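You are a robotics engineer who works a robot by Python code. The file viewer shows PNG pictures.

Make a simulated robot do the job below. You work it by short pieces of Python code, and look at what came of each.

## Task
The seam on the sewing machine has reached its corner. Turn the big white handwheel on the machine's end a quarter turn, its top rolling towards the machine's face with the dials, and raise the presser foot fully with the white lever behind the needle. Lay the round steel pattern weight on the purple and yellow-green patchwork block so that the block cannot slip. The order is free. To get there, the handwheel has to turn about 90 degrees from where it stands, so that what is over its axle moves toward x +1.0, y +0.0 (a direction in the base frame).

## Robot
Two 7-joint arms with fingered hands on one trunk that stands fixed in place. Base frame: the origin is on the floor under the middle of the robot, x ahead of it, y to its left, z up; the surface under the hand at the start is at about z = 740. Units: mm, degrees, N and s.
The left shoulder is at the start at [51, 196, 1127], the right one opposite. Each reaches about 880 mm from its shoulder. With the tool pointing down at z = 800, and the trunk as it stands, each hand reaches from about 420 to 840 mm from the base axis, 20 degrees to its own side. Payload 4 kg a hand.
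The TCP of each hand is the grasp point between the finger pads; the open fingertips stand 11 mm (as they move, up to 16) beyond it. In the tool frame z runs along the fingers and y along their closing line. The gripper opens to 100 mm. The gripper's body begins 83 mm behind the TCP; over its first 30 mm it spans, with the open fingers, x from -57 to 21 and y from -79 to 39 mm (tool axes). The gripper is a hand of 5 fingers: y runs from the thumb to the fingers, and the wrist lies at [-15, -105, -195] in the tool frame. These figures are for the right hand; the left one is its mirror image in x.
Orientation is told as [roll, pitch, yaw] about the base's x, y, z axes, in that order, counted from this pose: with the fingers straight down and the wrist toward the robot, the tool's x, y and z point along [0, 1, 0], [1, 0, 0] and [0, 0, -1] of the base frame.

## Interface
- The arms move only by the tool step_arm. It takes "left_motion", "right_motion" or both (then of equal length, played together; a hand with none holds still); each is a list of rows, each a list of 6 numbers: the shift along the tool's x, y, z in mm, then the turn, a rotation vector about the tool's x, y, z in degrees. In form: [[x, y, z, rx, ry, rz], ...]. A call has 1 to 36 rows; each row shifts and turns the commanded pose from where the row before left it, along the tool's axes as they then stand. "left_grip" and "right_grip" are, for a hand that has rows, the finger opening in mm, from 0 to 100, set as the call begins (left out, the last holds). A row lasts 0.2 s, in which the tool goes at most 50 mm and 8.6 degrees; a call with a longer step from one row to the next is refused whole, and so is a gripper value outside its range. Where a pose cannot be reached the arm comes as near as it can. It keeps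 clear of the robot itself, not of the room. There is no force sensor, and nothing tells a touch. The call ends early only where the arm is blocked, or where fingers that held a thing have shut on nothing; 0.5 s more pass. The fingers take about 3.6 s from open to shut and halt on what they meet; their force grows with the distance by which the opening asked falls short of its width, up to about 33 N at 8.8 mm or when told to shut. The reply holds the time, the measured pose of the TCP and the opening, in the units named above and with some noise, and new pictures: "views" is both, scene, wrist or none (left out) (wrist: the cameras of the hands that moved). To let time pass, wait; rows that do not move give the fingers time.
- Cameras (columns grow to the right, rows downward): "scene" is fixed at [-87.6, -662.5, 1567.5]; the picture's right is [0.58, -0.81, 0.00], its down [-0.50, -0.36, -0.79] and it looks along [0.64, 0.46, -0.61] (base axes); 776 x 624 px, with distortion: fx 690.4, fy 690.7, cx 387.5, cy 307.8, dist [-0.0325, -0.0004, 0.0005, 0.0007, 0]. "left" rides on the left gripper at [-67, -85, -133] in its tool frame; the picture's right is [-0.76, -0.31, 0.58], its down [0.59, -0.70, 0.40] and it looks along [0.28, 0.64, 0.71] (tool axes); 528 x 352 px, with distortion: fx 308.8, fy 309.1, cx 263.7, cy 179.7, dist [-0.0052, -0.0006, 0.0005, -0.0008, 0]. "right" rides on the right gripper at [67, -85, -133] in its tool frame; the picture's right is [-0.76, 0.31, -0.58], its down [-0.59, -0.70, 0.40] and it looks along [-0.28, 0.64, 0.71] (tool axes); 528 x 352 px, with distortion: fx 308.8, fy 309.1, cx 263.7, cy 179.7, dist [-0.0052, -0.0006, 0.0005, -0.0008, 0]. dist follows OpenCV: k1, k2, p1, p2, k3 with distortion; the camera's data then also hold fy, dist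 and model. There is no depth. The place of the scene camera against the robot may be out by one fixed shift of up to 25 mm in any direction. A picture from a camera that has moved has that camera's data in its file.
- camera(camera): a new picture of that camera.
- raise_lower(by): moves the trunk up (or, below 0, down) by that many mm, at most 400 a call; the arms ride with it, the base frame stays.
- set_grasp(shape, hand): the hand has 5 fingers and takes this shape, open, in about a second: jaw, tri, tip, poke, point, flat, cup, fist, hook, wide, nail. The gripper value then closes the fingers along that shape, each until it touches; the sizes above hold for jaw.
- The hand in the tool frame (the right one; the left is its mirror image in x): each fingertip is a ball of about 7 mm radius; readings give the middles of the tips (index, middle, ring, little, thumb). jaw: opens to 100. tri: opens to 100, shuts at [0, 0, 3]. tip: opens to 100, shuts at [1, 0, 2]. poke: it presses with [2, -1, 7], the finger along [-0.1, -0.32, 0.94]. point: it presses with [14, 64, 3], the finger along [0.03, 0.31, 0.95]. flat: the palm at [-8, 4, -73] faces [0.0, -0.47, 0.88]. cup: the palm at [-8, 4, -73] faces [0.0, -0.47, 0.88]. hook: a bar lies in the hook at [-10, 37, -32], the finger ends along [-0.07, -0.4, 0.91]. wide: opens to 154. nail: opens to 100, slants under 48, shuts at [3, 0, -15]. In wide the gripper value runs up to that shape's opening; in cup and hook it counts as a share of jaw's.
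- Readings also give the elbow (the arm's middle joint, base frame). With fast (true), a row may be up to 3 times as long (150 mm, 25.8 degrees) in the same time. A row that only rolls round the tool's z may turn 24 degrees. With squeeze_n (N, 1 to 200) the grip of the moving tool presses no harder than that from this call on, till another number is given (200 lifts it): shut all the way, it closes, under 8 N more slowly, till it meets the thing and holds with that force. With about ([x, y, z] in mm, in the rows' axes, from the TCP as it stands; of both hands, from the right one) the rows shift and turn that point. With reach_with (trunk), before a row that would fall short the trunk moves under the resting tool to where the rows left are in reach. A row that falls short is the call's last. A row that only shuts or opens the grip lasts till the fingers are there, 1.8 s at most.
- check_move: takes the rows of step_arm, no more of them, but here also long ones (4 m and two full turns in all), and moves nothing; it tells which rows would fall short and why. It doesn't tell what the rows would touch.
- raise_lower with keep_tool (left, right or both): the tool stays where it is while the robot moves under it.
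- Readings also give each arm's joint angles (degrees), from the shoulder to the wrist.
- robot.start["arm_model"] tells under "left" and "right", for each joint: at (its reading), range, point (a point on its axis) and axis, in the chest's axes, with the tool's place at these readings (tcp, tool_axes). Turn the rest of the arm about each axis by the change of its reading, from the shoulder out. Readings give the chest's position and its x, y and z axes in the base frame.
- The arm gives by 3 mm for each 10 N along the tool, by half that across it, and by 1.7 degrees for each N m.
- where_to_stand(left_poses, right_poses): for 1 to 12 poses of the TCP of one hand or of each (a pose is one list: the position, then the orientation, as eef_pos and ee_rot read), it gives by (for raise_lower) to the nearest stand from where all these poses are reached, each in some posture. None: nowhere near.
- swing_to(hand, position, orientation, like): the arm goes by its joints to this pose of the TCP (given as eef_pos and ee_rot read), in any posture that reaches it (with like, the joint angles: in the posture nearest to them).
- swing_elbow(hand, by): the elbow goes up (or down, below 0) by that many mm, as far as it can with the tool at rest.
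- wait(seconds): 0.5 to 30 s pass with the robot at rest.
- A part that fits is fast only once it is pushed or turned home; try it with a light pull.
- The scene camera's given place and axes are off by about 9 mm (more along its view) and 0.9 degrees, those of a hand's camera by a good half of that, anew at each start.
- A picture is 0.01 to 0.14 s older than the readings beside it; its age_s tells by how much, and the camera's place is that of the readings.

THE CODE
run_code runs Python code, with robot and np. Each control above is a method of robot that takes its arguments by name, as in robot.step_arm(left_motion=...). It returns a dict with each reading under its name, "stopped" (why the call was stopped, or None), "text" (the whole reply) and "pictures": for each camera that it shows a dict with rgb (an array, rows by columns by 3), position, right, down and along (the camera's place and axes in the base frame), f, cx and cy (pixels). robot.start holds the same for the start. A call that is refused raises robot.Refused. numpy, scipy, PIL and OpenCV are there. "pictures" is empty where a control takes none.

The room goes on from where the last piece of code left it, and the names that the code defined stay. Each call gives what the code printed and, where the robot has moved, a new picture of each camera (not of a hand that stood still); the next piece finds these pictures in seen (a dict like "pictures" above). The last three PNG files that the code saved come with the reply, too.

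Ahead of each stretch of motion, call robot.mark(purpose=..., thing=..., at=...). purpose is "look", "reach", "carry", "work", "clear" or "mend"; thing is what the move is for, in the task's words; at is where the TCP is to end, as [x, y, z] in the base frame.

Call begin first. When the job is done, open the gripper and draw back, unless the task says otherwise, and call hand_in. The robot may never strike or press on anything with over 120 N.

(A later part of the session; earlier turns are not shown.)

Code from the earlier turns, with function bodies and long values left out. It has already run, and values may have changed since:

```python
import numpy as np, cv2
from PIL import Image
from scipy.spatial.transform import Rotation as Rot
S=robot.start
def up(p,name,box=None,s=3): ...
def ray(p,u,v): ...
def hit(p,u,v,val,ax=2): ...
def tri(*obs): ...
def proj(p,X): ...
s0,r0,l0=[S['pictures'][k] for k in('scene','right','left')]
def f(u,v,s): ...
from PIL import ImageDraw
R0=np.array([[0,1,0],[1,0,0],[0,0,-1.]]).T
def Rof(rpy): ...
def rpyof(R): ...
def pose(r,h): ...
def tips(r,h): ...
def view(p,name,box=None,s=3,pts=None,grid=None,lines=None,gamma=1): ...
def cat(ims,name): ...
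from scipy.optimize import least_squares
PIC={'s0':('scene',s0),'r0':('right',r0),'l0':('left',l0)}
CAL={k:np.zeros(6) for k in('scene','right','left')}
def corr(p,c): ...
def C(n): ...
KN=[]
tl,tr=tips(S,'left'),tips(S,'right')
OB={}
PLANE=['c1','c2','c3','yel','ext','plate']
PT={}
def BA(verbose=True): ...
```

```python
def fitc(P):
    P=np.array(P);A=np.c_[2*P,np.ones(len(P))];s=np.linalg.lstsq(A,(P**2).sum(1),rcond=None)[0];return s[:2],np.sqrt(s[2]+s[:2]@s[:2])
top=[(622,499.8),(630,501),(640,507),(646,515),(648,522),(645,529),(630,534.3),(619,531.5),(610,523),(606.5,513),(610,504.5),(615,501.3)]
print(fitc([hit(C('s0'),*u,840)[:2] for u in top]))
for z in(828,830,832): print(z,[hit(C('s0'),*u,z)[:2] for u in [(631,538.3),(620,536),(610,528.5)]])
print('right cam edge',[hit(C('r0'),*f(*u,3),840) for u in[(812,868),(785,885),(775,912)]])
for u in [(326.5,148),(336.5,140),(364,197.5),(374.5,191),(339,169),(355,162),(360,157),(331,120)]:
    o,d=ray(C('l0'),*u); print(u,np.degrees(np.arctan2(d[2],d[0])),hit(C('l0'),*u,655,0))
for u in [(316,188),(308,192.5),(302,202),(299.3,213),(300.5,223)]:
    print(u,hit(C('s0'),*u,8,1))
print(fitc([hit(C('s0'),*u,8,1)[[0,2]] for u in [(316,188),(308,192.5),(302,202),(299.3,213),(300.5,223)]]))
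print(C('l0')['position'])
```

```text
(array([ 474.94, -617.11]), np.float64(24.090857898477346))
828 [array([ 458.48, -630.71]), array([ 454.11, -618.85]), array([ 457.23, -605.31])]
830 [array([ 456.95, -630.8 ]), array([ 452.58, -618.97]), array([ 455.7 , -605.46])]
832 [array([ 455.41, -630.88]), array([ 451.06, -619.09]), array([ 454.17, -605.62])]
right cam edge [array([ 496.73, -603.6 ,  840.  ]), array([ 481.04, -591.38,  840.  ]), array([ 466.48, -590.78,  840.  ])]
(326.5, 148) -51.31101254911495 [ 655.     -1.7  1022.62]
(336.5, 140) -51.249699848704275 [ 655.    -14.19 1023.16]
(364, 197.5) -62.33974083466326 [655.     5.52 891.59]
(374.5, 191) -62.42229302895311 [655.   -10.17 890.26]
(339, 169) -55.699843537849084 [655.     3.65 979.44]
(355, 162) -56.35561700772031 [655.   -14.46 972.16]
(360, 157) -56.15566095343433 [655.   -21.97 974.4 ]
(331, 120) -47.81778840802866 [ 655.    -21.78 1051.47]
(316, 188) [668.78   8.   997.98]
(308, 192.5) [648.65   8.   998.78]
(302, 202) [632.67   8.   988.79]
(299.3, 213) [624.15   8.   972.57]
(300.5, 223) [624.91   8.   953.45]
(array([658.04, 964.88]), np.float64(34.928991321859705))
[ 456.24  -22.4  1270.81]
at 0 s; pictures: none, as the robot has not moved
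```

```python
from scipy.spatial.transform import Slerp
from scipy.interpolate import PchipInterpolator
CMD={h:pose(S,h) for h in('left','right')}
LAST=S
def path(h,wps,v=40,w=7.5,n=None,start=None):
    """smooth path through waypoints [(pos,R)], eased at both ends"""
    p0,Ra=start or CMD[h]
    P=[np.array(p0,float)]+[np.array(a,float) for a,_ in wps];Rs=[Ra]
    for _,b in wps: Rs.append(Rs[-1] if b is None else (Rof(b) if np.ndim(b)==1 else b))
    d=[max(np.linalg.norm(P[i+1]-P[i])/v,np.degrees(Rot.from_matrix(Rs[i].T@Rs[i+1]).magnitude())/w,1e-3) for i in range(len(wps))]
    t=np.r_[0,np.cumsum(d)]
    if n is None: n=int(np.ceil(t[-1]+1.4))
    k=np.arange(n)+.5; vel=np.minimum(1,np.minimum(k,n-k)/1.5); s=np.cumsum(vel)/vel.sum()*t[-1]; s[-1]=t[-1]
    pp=PchipInterpolator(t,np.array(P))(s); rr=Slerp(t,Rot.from_matrix(np.array(Rs)))(np.clip(s,0,t[-1])).as_matrix()
    return list(zip(pp,rr))
def rows(h,ps,start=None):
    p,R=start or CMD[h];o=[]
    for q,Q in ps:
        o.append([float(x) for x in np.r_[R.T@(q-p),np.degrees(Rot.from_matrix(R.T@Q).as_rotvec())]]);p,R=q,Q
    return o
def rep(r,hs):
    print('t',r['time'],'stopped',r['stopped'])
    for h in hs:
        print(h,'pos',r[h+'_eef_pos'],'rot',r[h+'_ee_rot'],'cmd',CMD[h][0],rpyof(CMD[h][1]),'gap',r[h+'_finger_gap'])
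        print('  tips',np.array(r[h+'_fingertips']).tolist(),'\n  q',r[h+'_joint angles'],'elbow',r[h+'_elbow'])
def go(left=None,right=None,**kw):
    global LAST
    a={};hs=[]
    for h,ps in(('left',left),('right',right)):
        if ps is not None: a[h+'_motion']=rows(h,ps);hs.append(h)
    r=robot.step_arm(**a,**kw);LAST=r
    for h,ps in(('left',left),('right',right)):
        if ps is not None: CMD[h]=ps[-1] if not r['stopped'] else pose(r,h)
    rep(r,hs)
    if r['stopped']: print(r['text'])
    return r
def Rwheel(a): # tool z = -y ; tool y at elevation a in the x-z plane
    y=np.array([np.cos(np.radians(a)),0,np.sin(np.radians(a))]);z=np.array([0,-1.,0]);return np.stack([np.cross(y,z),y,z],1)
c=robot.check_move(right_motion=rows('right',path('right',[((475,-617,900),(0,0,0)),((475,-617,843),None),((570,-460,870),None)])))
print(c)
for a in(60,45,20,0):
    ps=path('left',[((650,70,985),Rwheel(a)),((658,0,963),None)])+[(np.array([658,0,963.]),Rwheel(a-k*15)) for k in range(1,7)]
    print(a,len(ps),robot.check_move(left_motion=rows('left',ps))['text'])
```

```text
{'stopped': None, 'text': 'every row is in reach\nright fingertips at the last pose, as now bent (base frame): [[624.0, -454.0, 871.0], [626.0, -471.0, 867.0], [626.0, -488.0, 871.0], [622.0, -503.0, 892.0], [511.0, -460.0, 868.0]]', 'every row is in reach': '', 'right fingertips at the last pose, as now bent (base frame)': [[624.0, -454.0, 871.0], [626.0, -471.0, 867.0], [626.0, -488.0, 871.0], [622.0, -503.0, 892.0], [511.0, -460.0, 868.0]], 'pictures': {}}
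60 24 every row is in reach
left fingertips at the last pose, as now bent (base frame): [[708.0, -1.0, 940.0], [701.0, -5.0, 925.0], [693.0, -1.0, 910.0], [682.0, 20.0, 899.0], [607.0, -4.0, 992.0]]
45 23 every row is in reach
left fingertips at the last pose, as now bent (base frame): [[700.0, -1.0, 928.0], [690.0, -5.0, 915.0], [678.0, -1.0, 902.0], [665.0, 20.0, 894.0], [616.0, -4.0, 1004.0]]
20 22 every row is in reach
left fingertips at the last pose, as now bent (base frame): [[682.0, -1.0, 913.0], [666.0, -5.0, 905.0], [651.0, -1.0, 899.0], [635.0, 20.0, 897.0], [637.0, -4.0, 1017.0]]
0 22 every row is in reach
left fingertips at the last pose, as now bent (base frame): [[663.0, -1.0, 908.0], [646.0, -5.0, 906.0], [629.0, -1.0, 905.0], [614.0, 20.0, 909.0], [657.0, -4.0, 1021.0]]
at 0 s; pictures: scene
```

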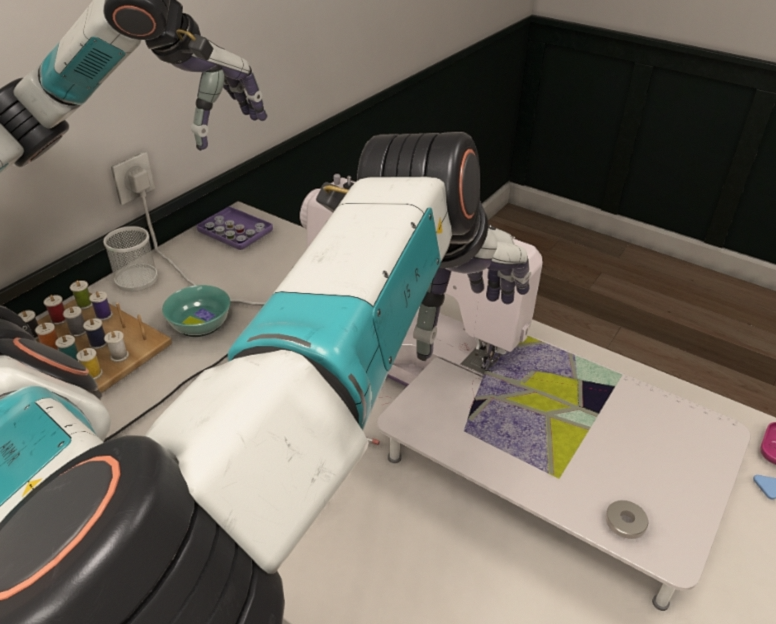

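```python
robot.mark(purpose='reach',thing='round steel pattern weight',at=[475,-617,845])
r=robot.set_grasp(shape='tri',hand='right'); rep(r,['right'])
r1=go(right=path('right',[((465,-600,945),(0,0,0)),((475,-617,885),None)]),right_grip=72)
```

```text
t 0.9 stopped None
right pos [379.0, -416.9, 1117.3] rot [0.0, 0.0, 0.0] cmd [ 379.  -416.9 1117.3] [0. 0. 0.] gap 100.0
  tips [[9.0, 55.2, -0.4], [-8.9, 57.1, 3.6], [-24.9, -15.0, -34.6], [-34.3, -14.0, -41.6], [0.5, -58.0, 2.7]] 
  q [44.8, 122.7, -23.1, 122.1, 110.8, -57.3, 18.6] elbow [-39.0, -489.7, 1285.6]
t 4.1 stopped None
right pos [472.8, -616.6, 888.1] rot [0.0, 0.0, 0.0] cmd [ 475. -617.  885.] [0. 0. 0.] gap 70.8
  tips [[8.7, 42.9, 2.9], [-8.8, 43.4, 4.6], [-23.0, -17.4, -41.2], [-31.8, -15.6, -49.2], [0.2, -43.9, 3.2]] 
  q [37.7, 93.6, -43.3, 81.3, 104.9, -43.2, -16.5] elbow [67.5, -540.1, 1138.4]
at 4 s; pictures: scene, right
```

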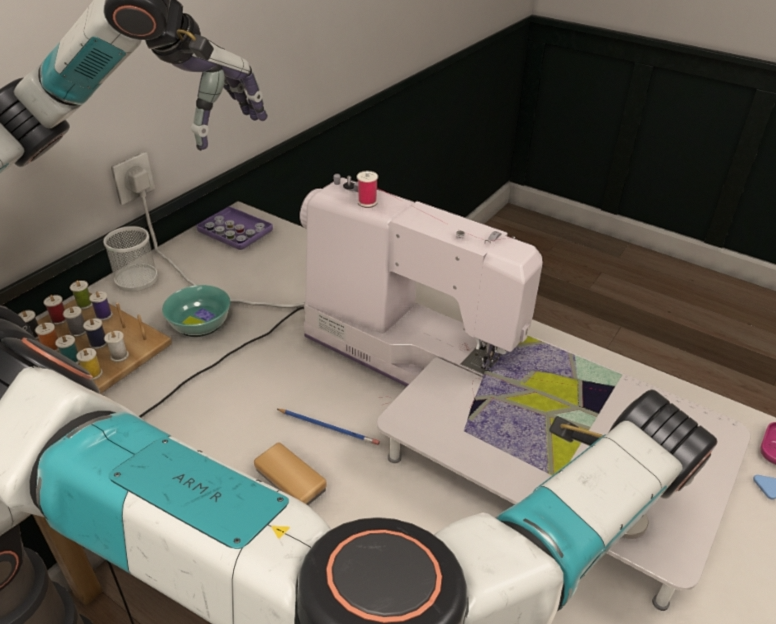

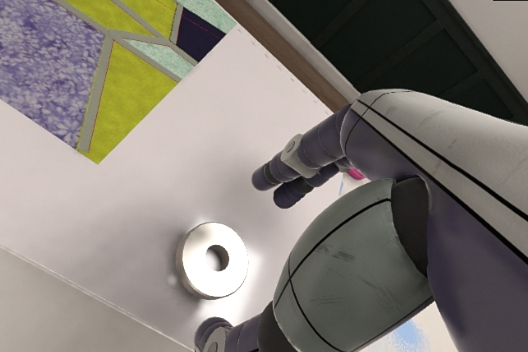

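```python
c=robot.camera(camera='right'); print(c['text'])
PIC['r1']=('right',c['pictures']['right']);PIC['s1']=('scene',seen['scene'])
print(seen['right']['position'],c['pictures']['right']['position'])
view(C('r1'),'a.png',(60,0,320,330),5,pts=[PT['c2'],PT['c3'],(475,-617,840)],grid=10)
view(C('s1'),'b.png',(290,160,560,400),6,grid=10)
view(C('r0'),'c.png',(0,0,300,280),5,grid=10)
```

```text
taken
[ 389.  -548.9 1020. ] [ 389.  -548.9 1020. ]
at 4 s; pictures: a.png, b.png, c.png
```

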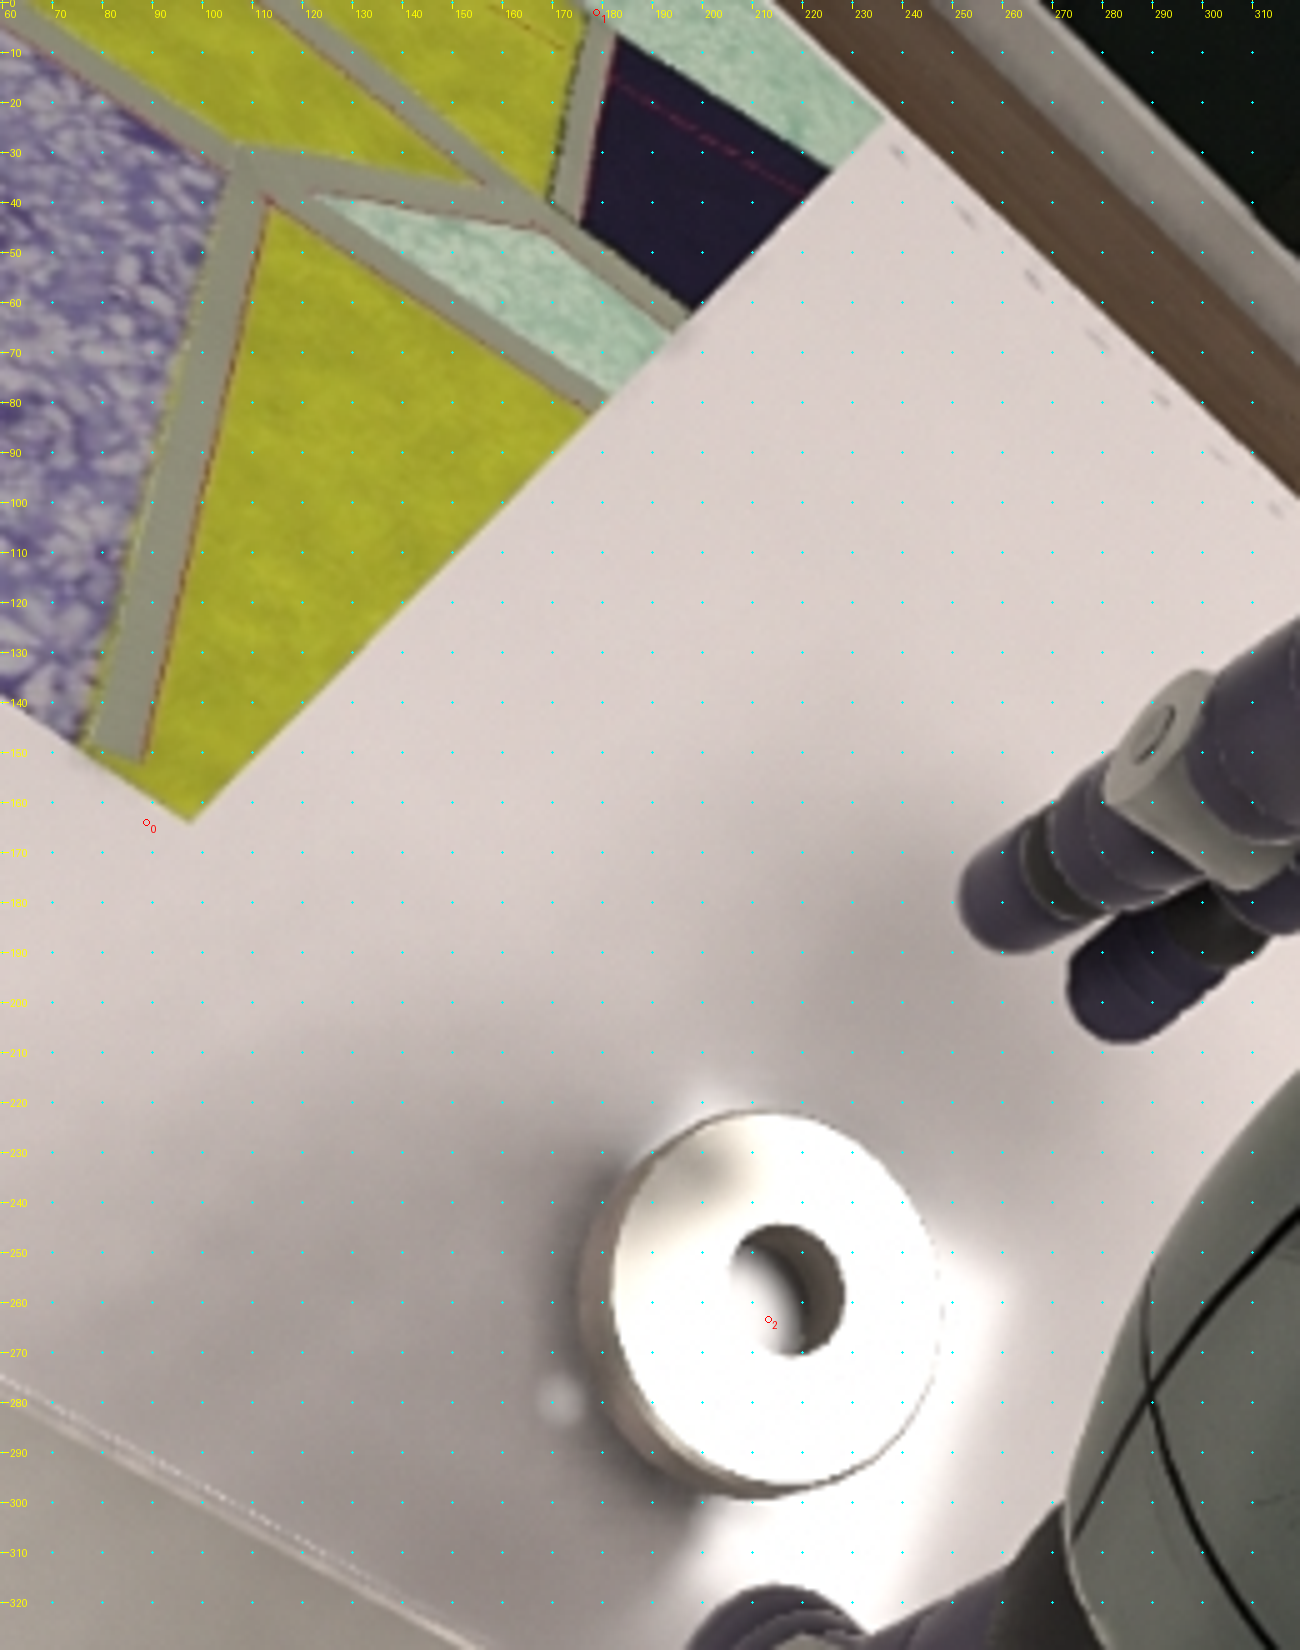

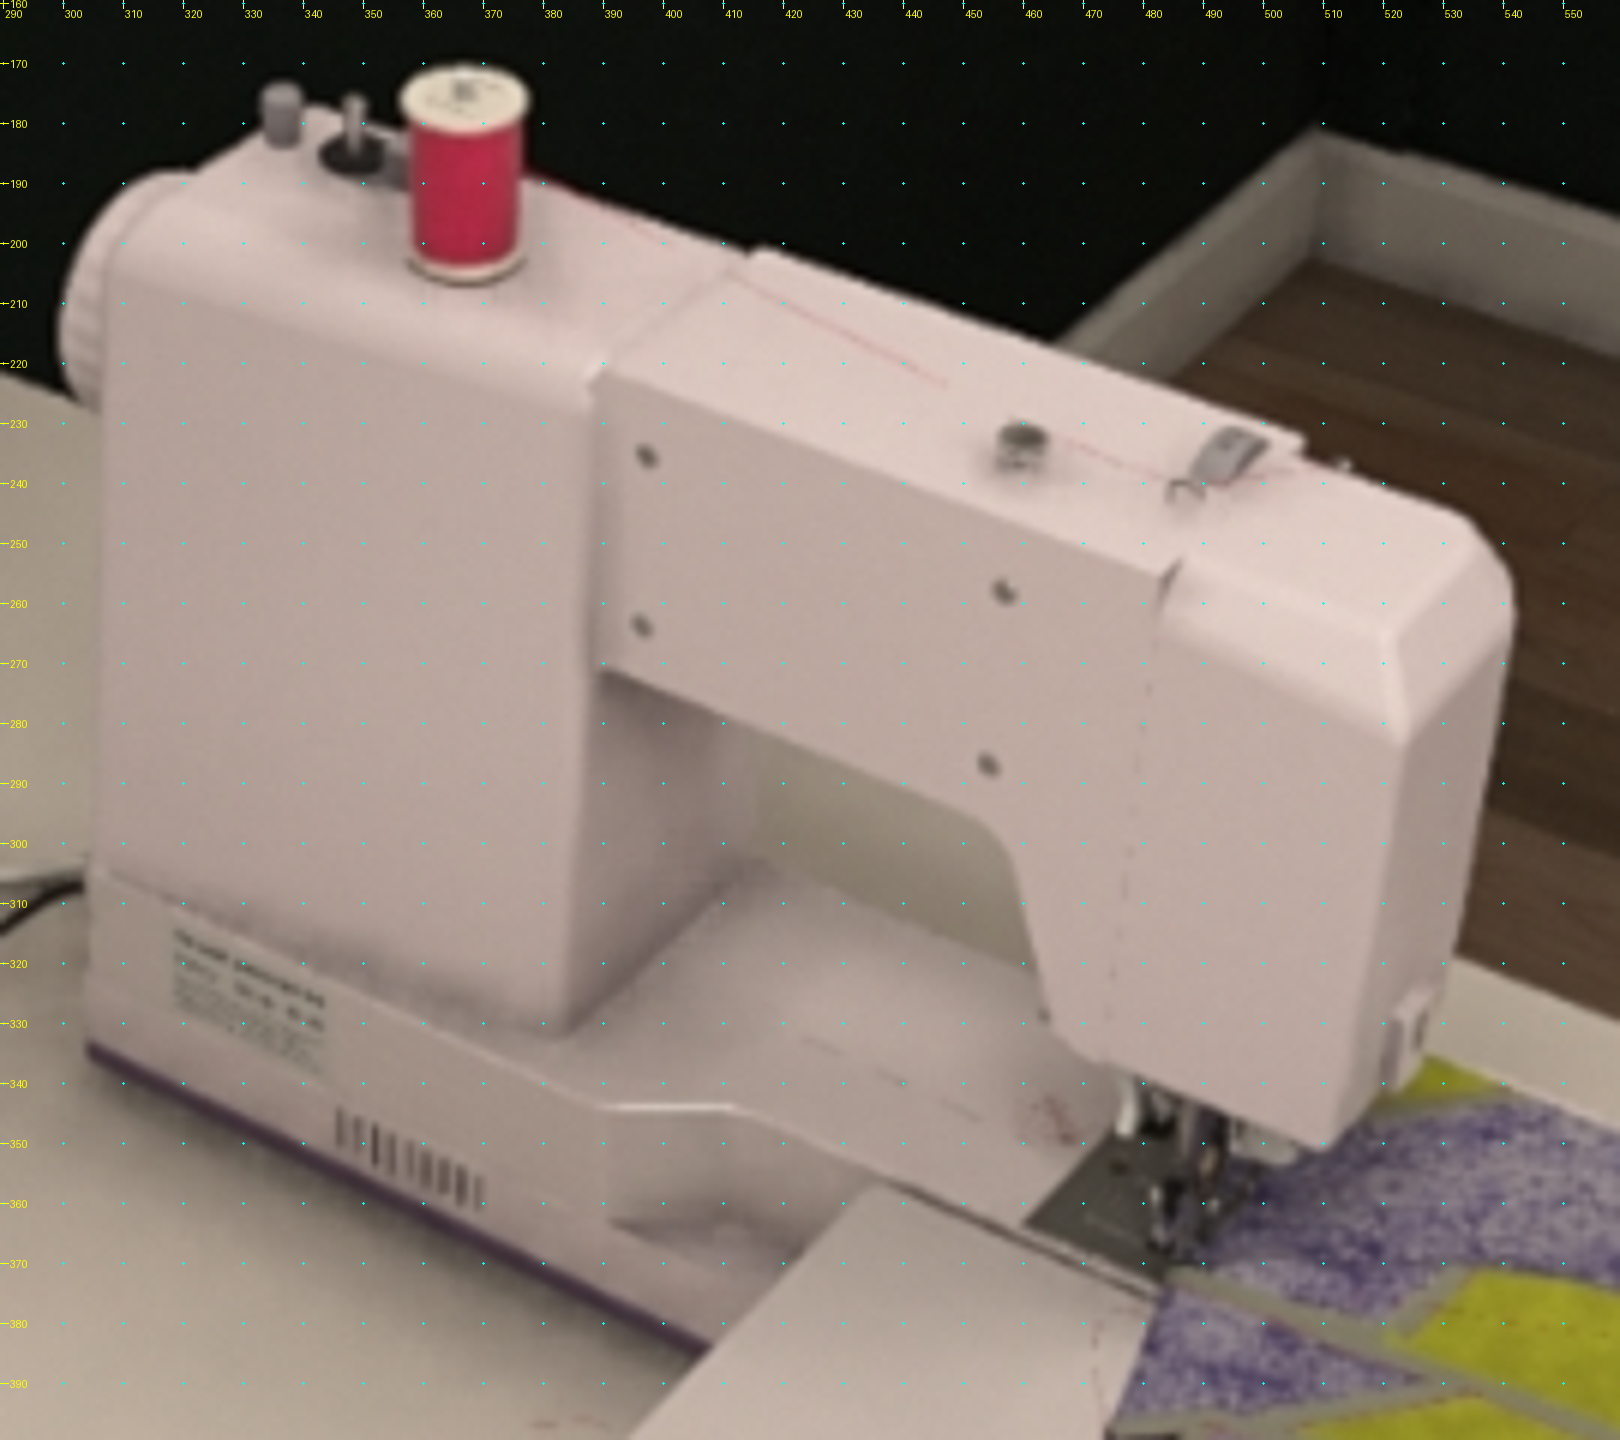

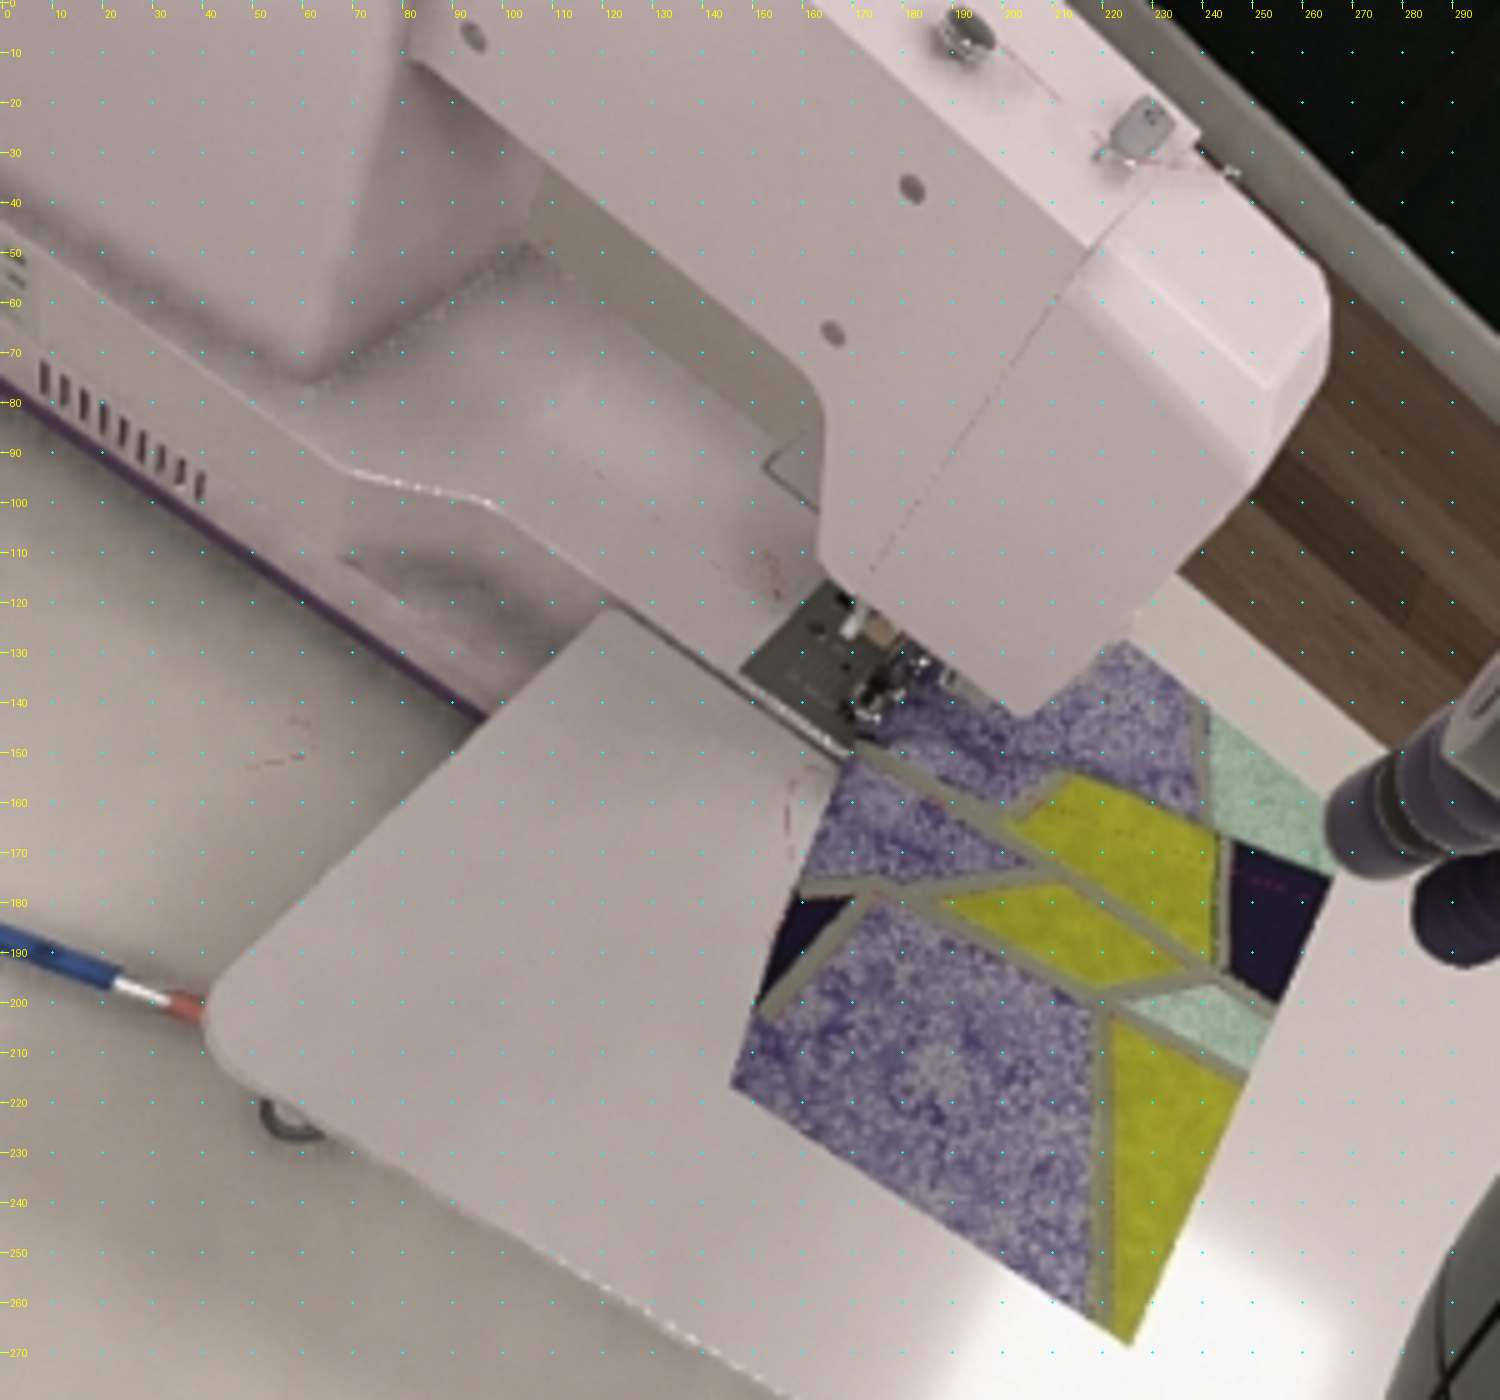

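```python
MOUNT={}
for h,p in(('right',r0),('left',l0)):
    P,R=pose(S,h);A=np.stack([p['right'],p['down'],p['along']],1);MOUNT[h]=(R.T@(p['position']-P),R.T@A)
def campose(h,p):
    A=np.stack([p['right'],p['down'],p['along']],1);R=Rot.from_matrix(A@MOUNT[h][1].T).as_matrix();return p['position']-R@MOUNT[h][0],R
P,R=campose('right',PIC['r1'][1]);print(P,rpyof(R))
t=P+np.array(r1['right_fingertips'])@R.T
KN+= [('r1',t[0],(262.6,179),1.2),('r1',t[1],(283.7,197.3),1.2)]
OB['c2'].update(r1=(97.4,164.5),r0=(225.6,268.8))
OB['c3'].update(r1=(183,6.3),r0=(246,167.5))
OB['d2']={'r1':(226.3,33.7),'r0':(266,174.8)}
OB['d3']={'r1':(198,62.5),'r0':(255.3,200.6)}
OB['d4']={'r1':(175.5,45),'r0':(245,193.6)}
OB['y1']={'r1':(112.6,39),'r0':(222,202.6)}
OB['y2']={'r1':(177.6,82.6),'r0':(248.5,216.3)}
OB['c4']={'r1':(237,23.3),'s0':f(1245,749,2)}
OB['w']={'r1':(217,257.5),'s0':(627.1,516.2)}
OB['screw']={'s1':(454.2,287),'r0':(166.1,66.3)}
OB['screw2']={'s1':(456.8,258.1),'r0':(182,37.3)}
OB['screw3']={'s1':(396.5,263.8),'r0':(94.2,6.8)}
OB['tens']={'s1':(459.9,232.2),'r0':(193.7,5.7)}
OB['topc']={'s1':(507,232.6),'r0':(239.7,26)}
OB['vent1']={'s1':(346.2,347.4),'r0':(8.4,75.3),'l0':f(1460,657,3)}
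OB['vent9']={'s1':(369.3,359),'r0':(39.5,96.8)}
OB['spot']={'s1':(467,349.2),'r0':(155,118.3)}
OB['hole']={'s1':(476.2,354.1),'r0':(163,125.2)}
OB['spool']={'s1':(366.8,176),'l0':f(1279,124,3)}
OB['basec']={'s1':(303.8,335.5),'l0':f(1284,768,3)}
PLANE+=['d2','d3','d4','y1','y2','c4','spot','hole']
BA()
```

```text
[ 474.19 -616.59  887.02] [-0.04 -0.05  0.07]
c1 [ 496.2  -386.2   824.05] [2.6  1.19 2.7 ]
c2 [ 495.74 -527.09  823.92] [2.29 0.84 2.72]
c3 [ 684.49 -482.18  824.23] [3.79 1.15 2.68]
yel [ 662.17 -417.27  824.07] [3.66 1.35 2.74]
ext [ 602.83 -276.05  823.92] [3.24 1.71 2.73]
headb [ 615.79 -387.8   884.7 ] [4.26 1.42 4.02]
plate [ 611.72 -314.56  823.86] [3.29 1.47 2.73]
foot [ 454.26 -298.87  747.88] [3.39 1.99 5.05]
screw [ 616.1  -289.63  956.02] [5.16 2.29 4.47]
knob [ 665.35  -41.1  1037.03] [2.72 1.93 2.33]
pin [ 666.46  -64.52 1042.42] [2.68 1.93 2.21]
bob [810.65 297.8  752.63] [7.37 7.62 7.45]
roomc [2554.57  471.2   787.41] [60.18 24.59 17.04]
skirt [2543.41  468.62   61.85] [75.03 30.83 41.72]
d2 [ 702.89 -527.03  823.85] [4.18 1.21 2.69]
d3 [ 635.33 -527.24  823.93] [3.52 1.04 2.71]
d4 [ 633.6  -503.8   823.84] [3.5  1.07 2.7 ]
y1 [ 589.05 -472.46  824.16] [3.03 1.09 2.67]
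y2 [ 597.92 -526.93  823.92] [3.18 0.99 2.73]
c4 [ 732.49 -527.25  824.05] [4.38 1.21 2.7 ]
w [ 484.12 -620.6   831.76] [2.3  1.26 3.23]
screw2 [ 616.63 -289.49 1005.67] [5.25 2.32 4.1 ]
screw3 [ 615.14 -190.4   957.07] [10.07  6.2   8.7 ]
tens [ 637.5  -279.98 1033.65] [5.75 2.53 4.01]
topc [ 687.49 -328.65 1025.71] [5.06 1.79 3.36]
vent1 [ 592.01 -107.83  763.67] [3.32 2.47 4.32]
vent9 [ 588.35 -159.1   768.37] [6.69 4.47 8.07]
spot [ 646.   -306.33  823.99] [3.46 1.5  2.73]
hole [ 644.57 -323.29  823.89] [3.47 1.47 2.73]
spool [ 644.04 -115.73 1067.96] [2.61 1.95 2.14]
basec [591.98 -12.93 744.94] [3.43 2.86 4.18]
{'scene': array([-8.89, 22.06, 11.01, -0.25,  1.02, -0.01]), 'right': array([ 3.68,  0.81, 11.72,  0.49,  0.51, -0.12]), 'left': array([ 3.57,  0.74, -2.38, -0.16,  0.6 ,  0.01])}
{('kn', 8, 's0'): array([ 0.4, -2.5]), ('kn', 9, 'r0'): array([-0.9,  2. ])}
at 4 s; pictures: none, as the robot has not moved
```

```python
r2=go(right=path('right',[((483,-620,860),None),((483,-620,841),None)],v=14))
c=robot.camera(camera='right');PIC['r2']=('right',c['pictures']['right']);print(campose('right',PIC['r2'][1])[0])
view(C('r2'),'a.png',(0,0,330,352),5,pts=[PT['c2'],PT['w'],PT['y2'],PT['d3']],grid=10)
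```

```text
t 5.5 stopped None
right pos [481.9, -620.4, 840.2] rot [0.0, 0.1, 0.0] cmd [ 483. -620.  841.] [0. 0. 0.] gap 70.8
  tips [[8.7, 42.9, 2.9], [-8.8, 43.4, 4.6], [-23.0, -17.4, -41.2], [-31.8, -15.6, -49.2], [0.2, -43.9, 3.2]] 
  q [35.7, 89.2, -44.6, 77.3, 104.4, -39.7, -19.2] elbow [83.4, -541.2, 1118.1]
[ 482.34 -620.18  840.8 ]
at 5 s; pictures: scene, right, a.png
```

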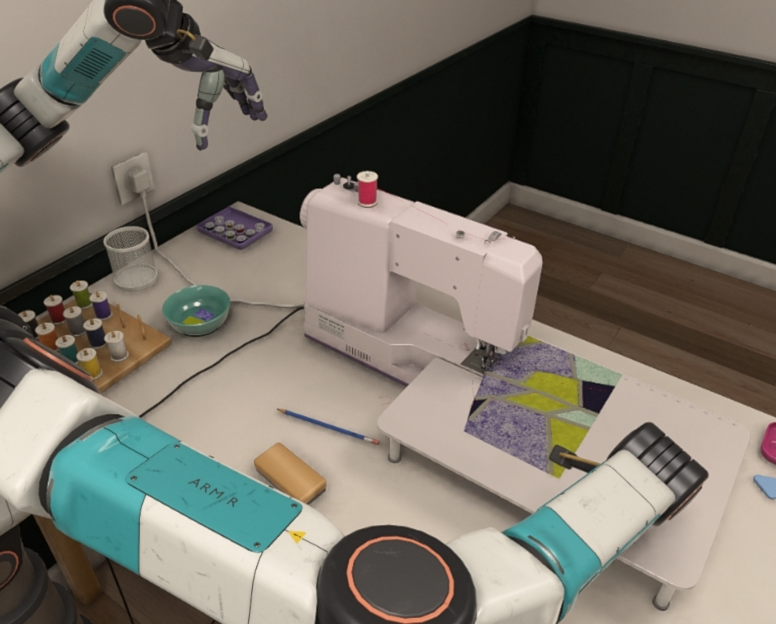

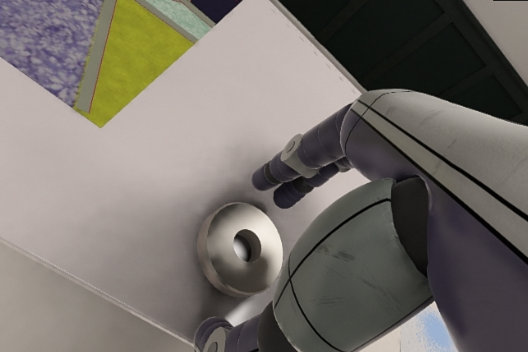

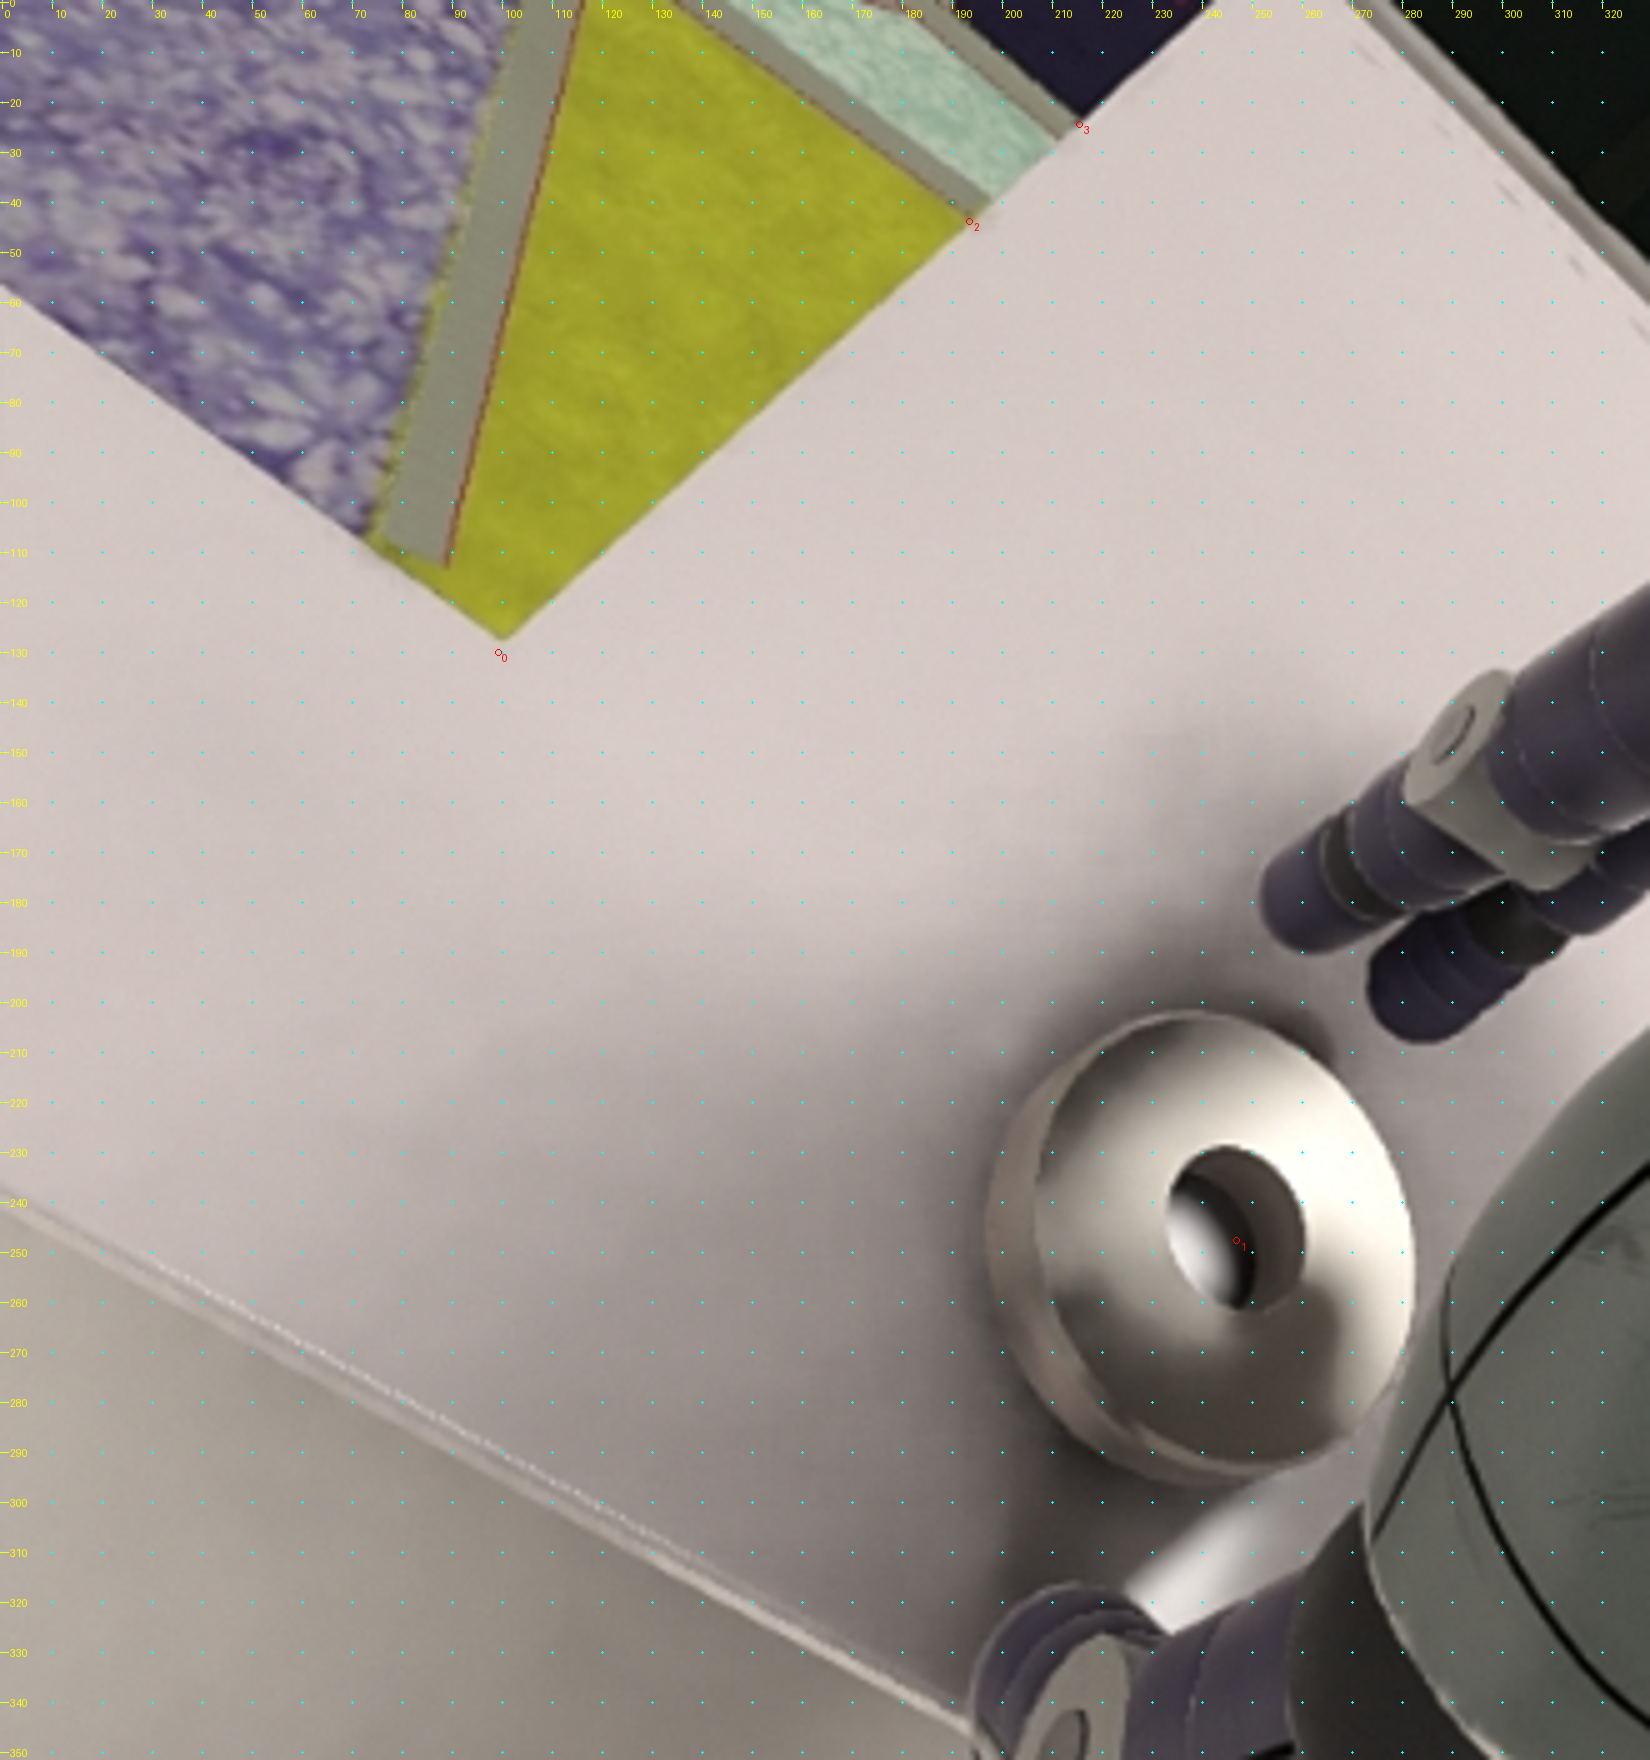

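```python
OB['c2']['r2']=(100.1,127.7);OB['y2']['r2']=(194.3,44);OB['d3']['r2']=(215.8,23.5);OB['w']['r2']=(246.8,245)
OB['g']={'r1':(88,152.5),'r2':(88.8,113.2)};PLANE.append('g')
BA(False);print(PT['w'],PT['c2'],PT['headb'],PT['basec'],PT['knob'])
zt=PT['w'][2]
print(fitc([hit(C('r2'),*u,zt)[:2] for u in[(238,201.5),(262,210),(278,232),(282.6,255),(275,281),(250,294),(225,286),(210,265),(206,240),(215,212)]]))
for z in(zt-8,zt-9,zt-10):print(z,[np.linalg.norm(hit(C('r2'),*u,z)[:2]-PT['w'][:2]) for u in[(246,239.5),(251,252),(237,233.6)]])
print([np.linalg.norm(hit(C('r2'),*u,zt)[:2]-PT['w'][:2]) for u in[(245,228.6),(260.8,247),(232.7,243),(248,261.6)]])
```

```text
{'scene': array([-9.13, 23.04, 11.64, -0.18,  1.05, -0.06]), 'right': array([ 3.47,  1.21, 11.89,  0.6 ,  0.57, -0.07]), 'left': array([ 3.78,  0.89, -2.26, -0.11,  0.53, -0.03])}
{('kn', 8, 's0'): array([ 0.3, -2.6]), ('kn', 9, 'r0'): array([-0.9,  1.9]), ('kn', 15, 'r1'): array([ 1.5, -0.1])}
[ 485.08 -620.31  831.47] [ 496.39 -526.96  824.2 ] [ 616.3 -387.7  885. ] [592.7  -12.93 745.12] [ 665.56  -41.05 1037.22]
(array([ 485.51, -620.19]), np.float64(24.68257075489801))
823.469564200346 [np.float64(7.992205008529964), np.float64(7.9783418681852565), np.float64(9.067364655153114)]
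822.469564200346 [np.float64(8.681765259712316), np.float64(8.644592604365883), np.float64(9.391322438885885)]
821.469564200346 [np.float64(9.380472321219251), np.float64(9.323127528314743), np.float64(9.75813618734828)]
[np.float64(9.56782780518105), np.float64(9.171279680988459), np.float64(8.73919715653102), np.float64(8.245913210490007)]
at 5 s; pictures: none, as the robot has not moved
```

```python
r=go(right=path('right',[((485.8,-620.2,834.7),None)],n=3),right_grip=60)
r=go(right=[CMD['right']],right_grip=30,squeeze_n=14)
c=robot.camera(camera='right');print(campose('right',c['pictures']['right'])[0])
```

```text
t 6.5 stopped None
right pos [484.8, -619.9, 835.0] rot [0.0, 0.0, 0.0] cmd [ 485.8 -620.2  834.7] [0. 0. 0.] gap 61.8
  tips [[8.5, 35.6, 4.4], [-9.1, 35.5, 4.2], [-23.0, -17.4, -41.2], [-33.7, -16.2, -48.5], [-0.3, -35.9, 3.0]] 
  q [36.0, 87.8, -44.3, 76.3, 103.3, -40.0, -19.2] elbow [86.4, -541.2, 1108.3]
t 8.2 stopped None
right pos [485.5, -619.5, 839.1] rot [0.0, -0.1, 0.0] cmd [ 485.8 -620.2  834.7] [0. 0. 0.] gap 33.2
  tips [[8.0, 19.3, 3.2], [-9.0, 21.4, 3.2], [-23.8, -18.7, -48.4], [-31.6, -18.1, -56.7], [1.0, -25.3, 2.6]] 
  q [36.1, 88.0, -44.2, 76.4, 103.3, -40.2, -19.0] elbow [86.4, -539.0, 1108.0]
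[ 486.55 -620.08  837.92]
at 8 s; pictures: scene, right
```

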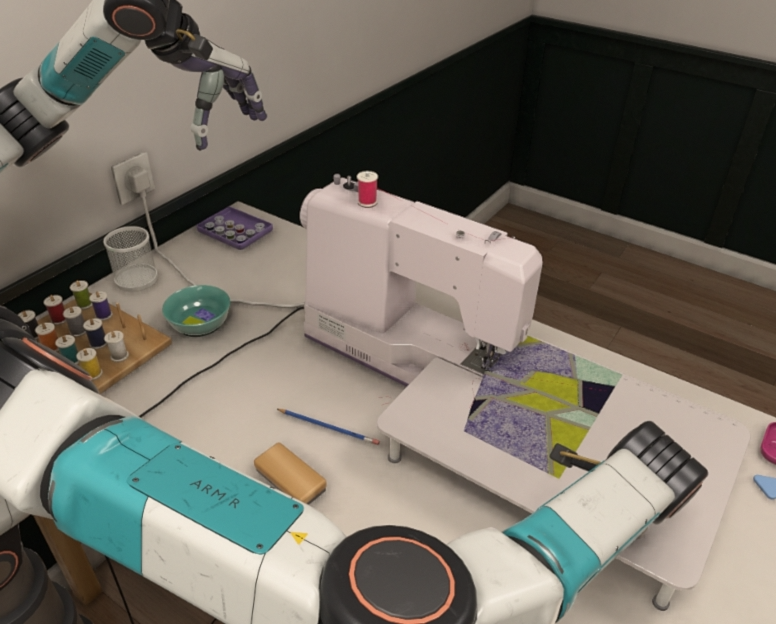

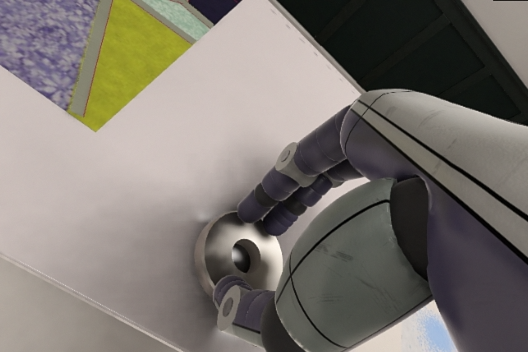

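```python
robot.mark(purpose='mend',thing='round steel pattern weight',at=[486,-620,830])
Rr=CMD['right'][1]
r=go(right=[(np.array([486.5,-620.5,839.5]),Rr)]*5+[(np.array([486.5,-620.5,z]),Rr) for z in(837,833,830.5,829.5)],right_grip=66)
c=robot.camera(camera='right');PIC['r3']=('right',c['pictures']['right']);print(campose('right',PIC['r3'][1])[0])
P,R=campose('right',PIC['r3'][1])
view(C('r3'),'a.png',(60,0,330,352),4,pts=[PT['c2'],PT['w'],PT['y2'],PT['d3']]+list(P+np.array(r['right_fingertips'])@R.T),grid=10)
```

```text
t 10.5 stopped None
right pos [485.1, -619.4, 831.9] rot [0.0, 0.1, 0.1] cmd [ 486.5 -620.5  829.5] [0. 0. 0.] gap 62.1
  tips [[9.1, 37.7, 3.9], [-8.2, 34.5, 3.4], [-22.9, -17.0, -43.1], [-32.9, -17.6, -50.6], [-0.2, -34.8, 2.8]] 
  q [35.8, 87.3, -44.3, 75.9, 103.2, -39.9, -19.4] elbow [86.0, -539.4, 1105.5]
[ 486.37 -619.28  831.55]
at 10 s; pictures: scene, right, a.png
```

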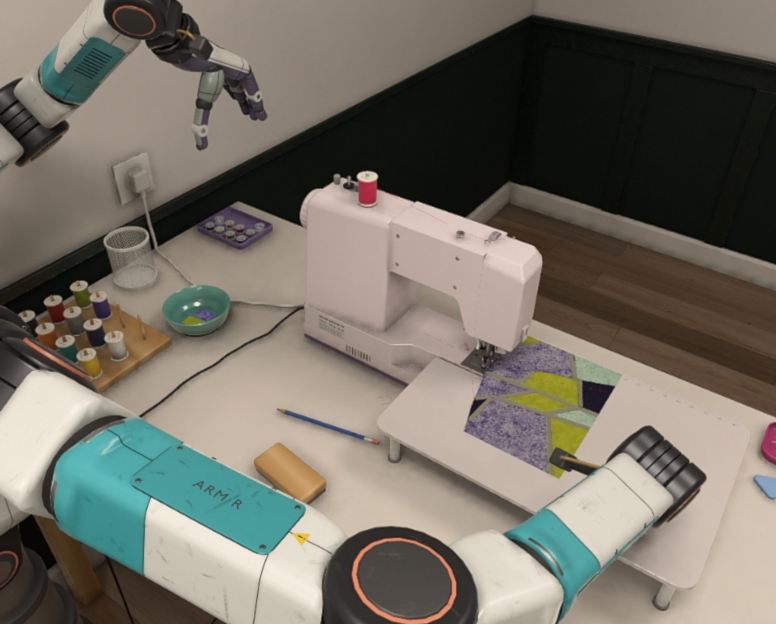

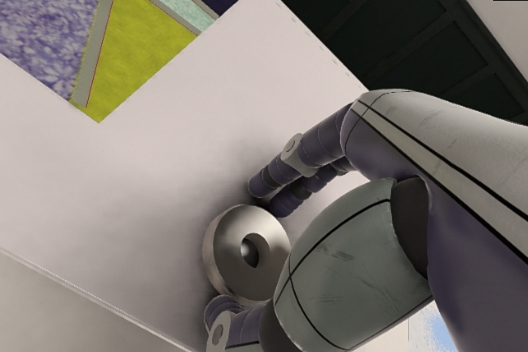

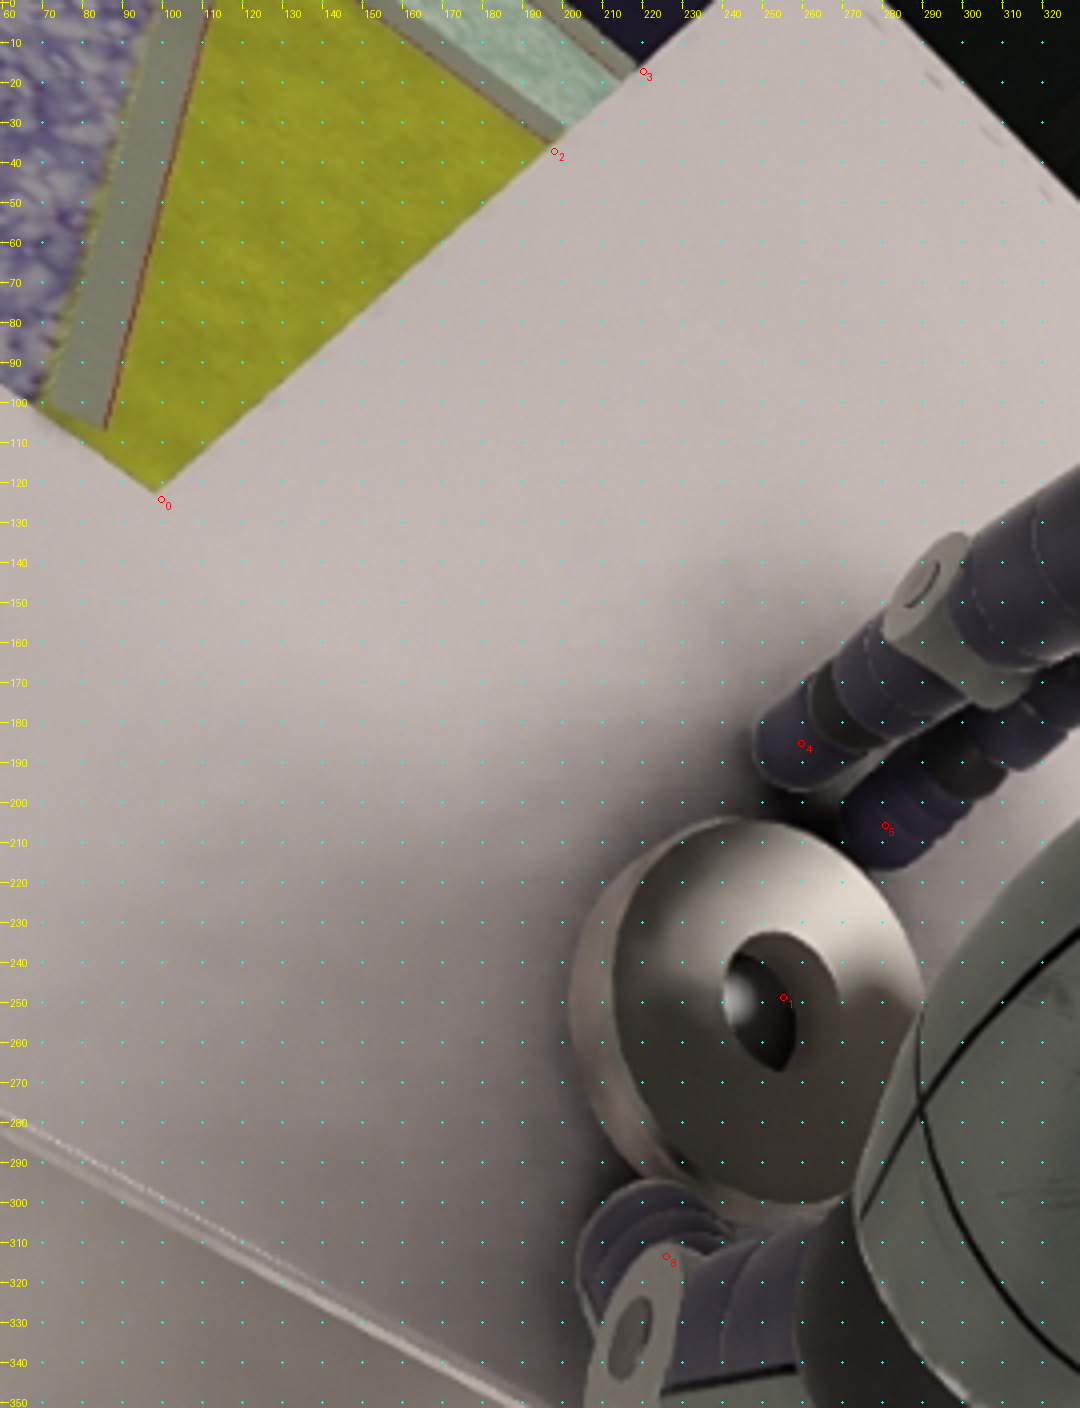

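```python
r=go(right=[(np.array([486.5,-620.2,830.3]),Rr)]*6,right_grip=36,squeeze_n=9)
c=robot.camera(camera='right');print(campose('right',c['pictures']['right'])[0])
```

```text
t 12.6 stopped None
right pos [484.2, -618.8, 832.3] rot [0.0, 0.0, 0.1] cmd [ 486.5 -620.2  830.3] [0. 0. 0.] gap 41.9
  tips [[9.0, 24.1, 3.9], [-8.2, 27.0, 4.4], [-22.8, -19.5, -53.1], [-31.8, -16.8, -62.2], [0.4, -31.4, 3.0]] 
  q [35.7, 87.4, -44.4, 76.1, 103.1, -39.8, -19.2] elbow [88.7, -539.5, 1105.5]
[ 485.96 -619.5   828.97]
at 13 s; pictures: scene, right
```

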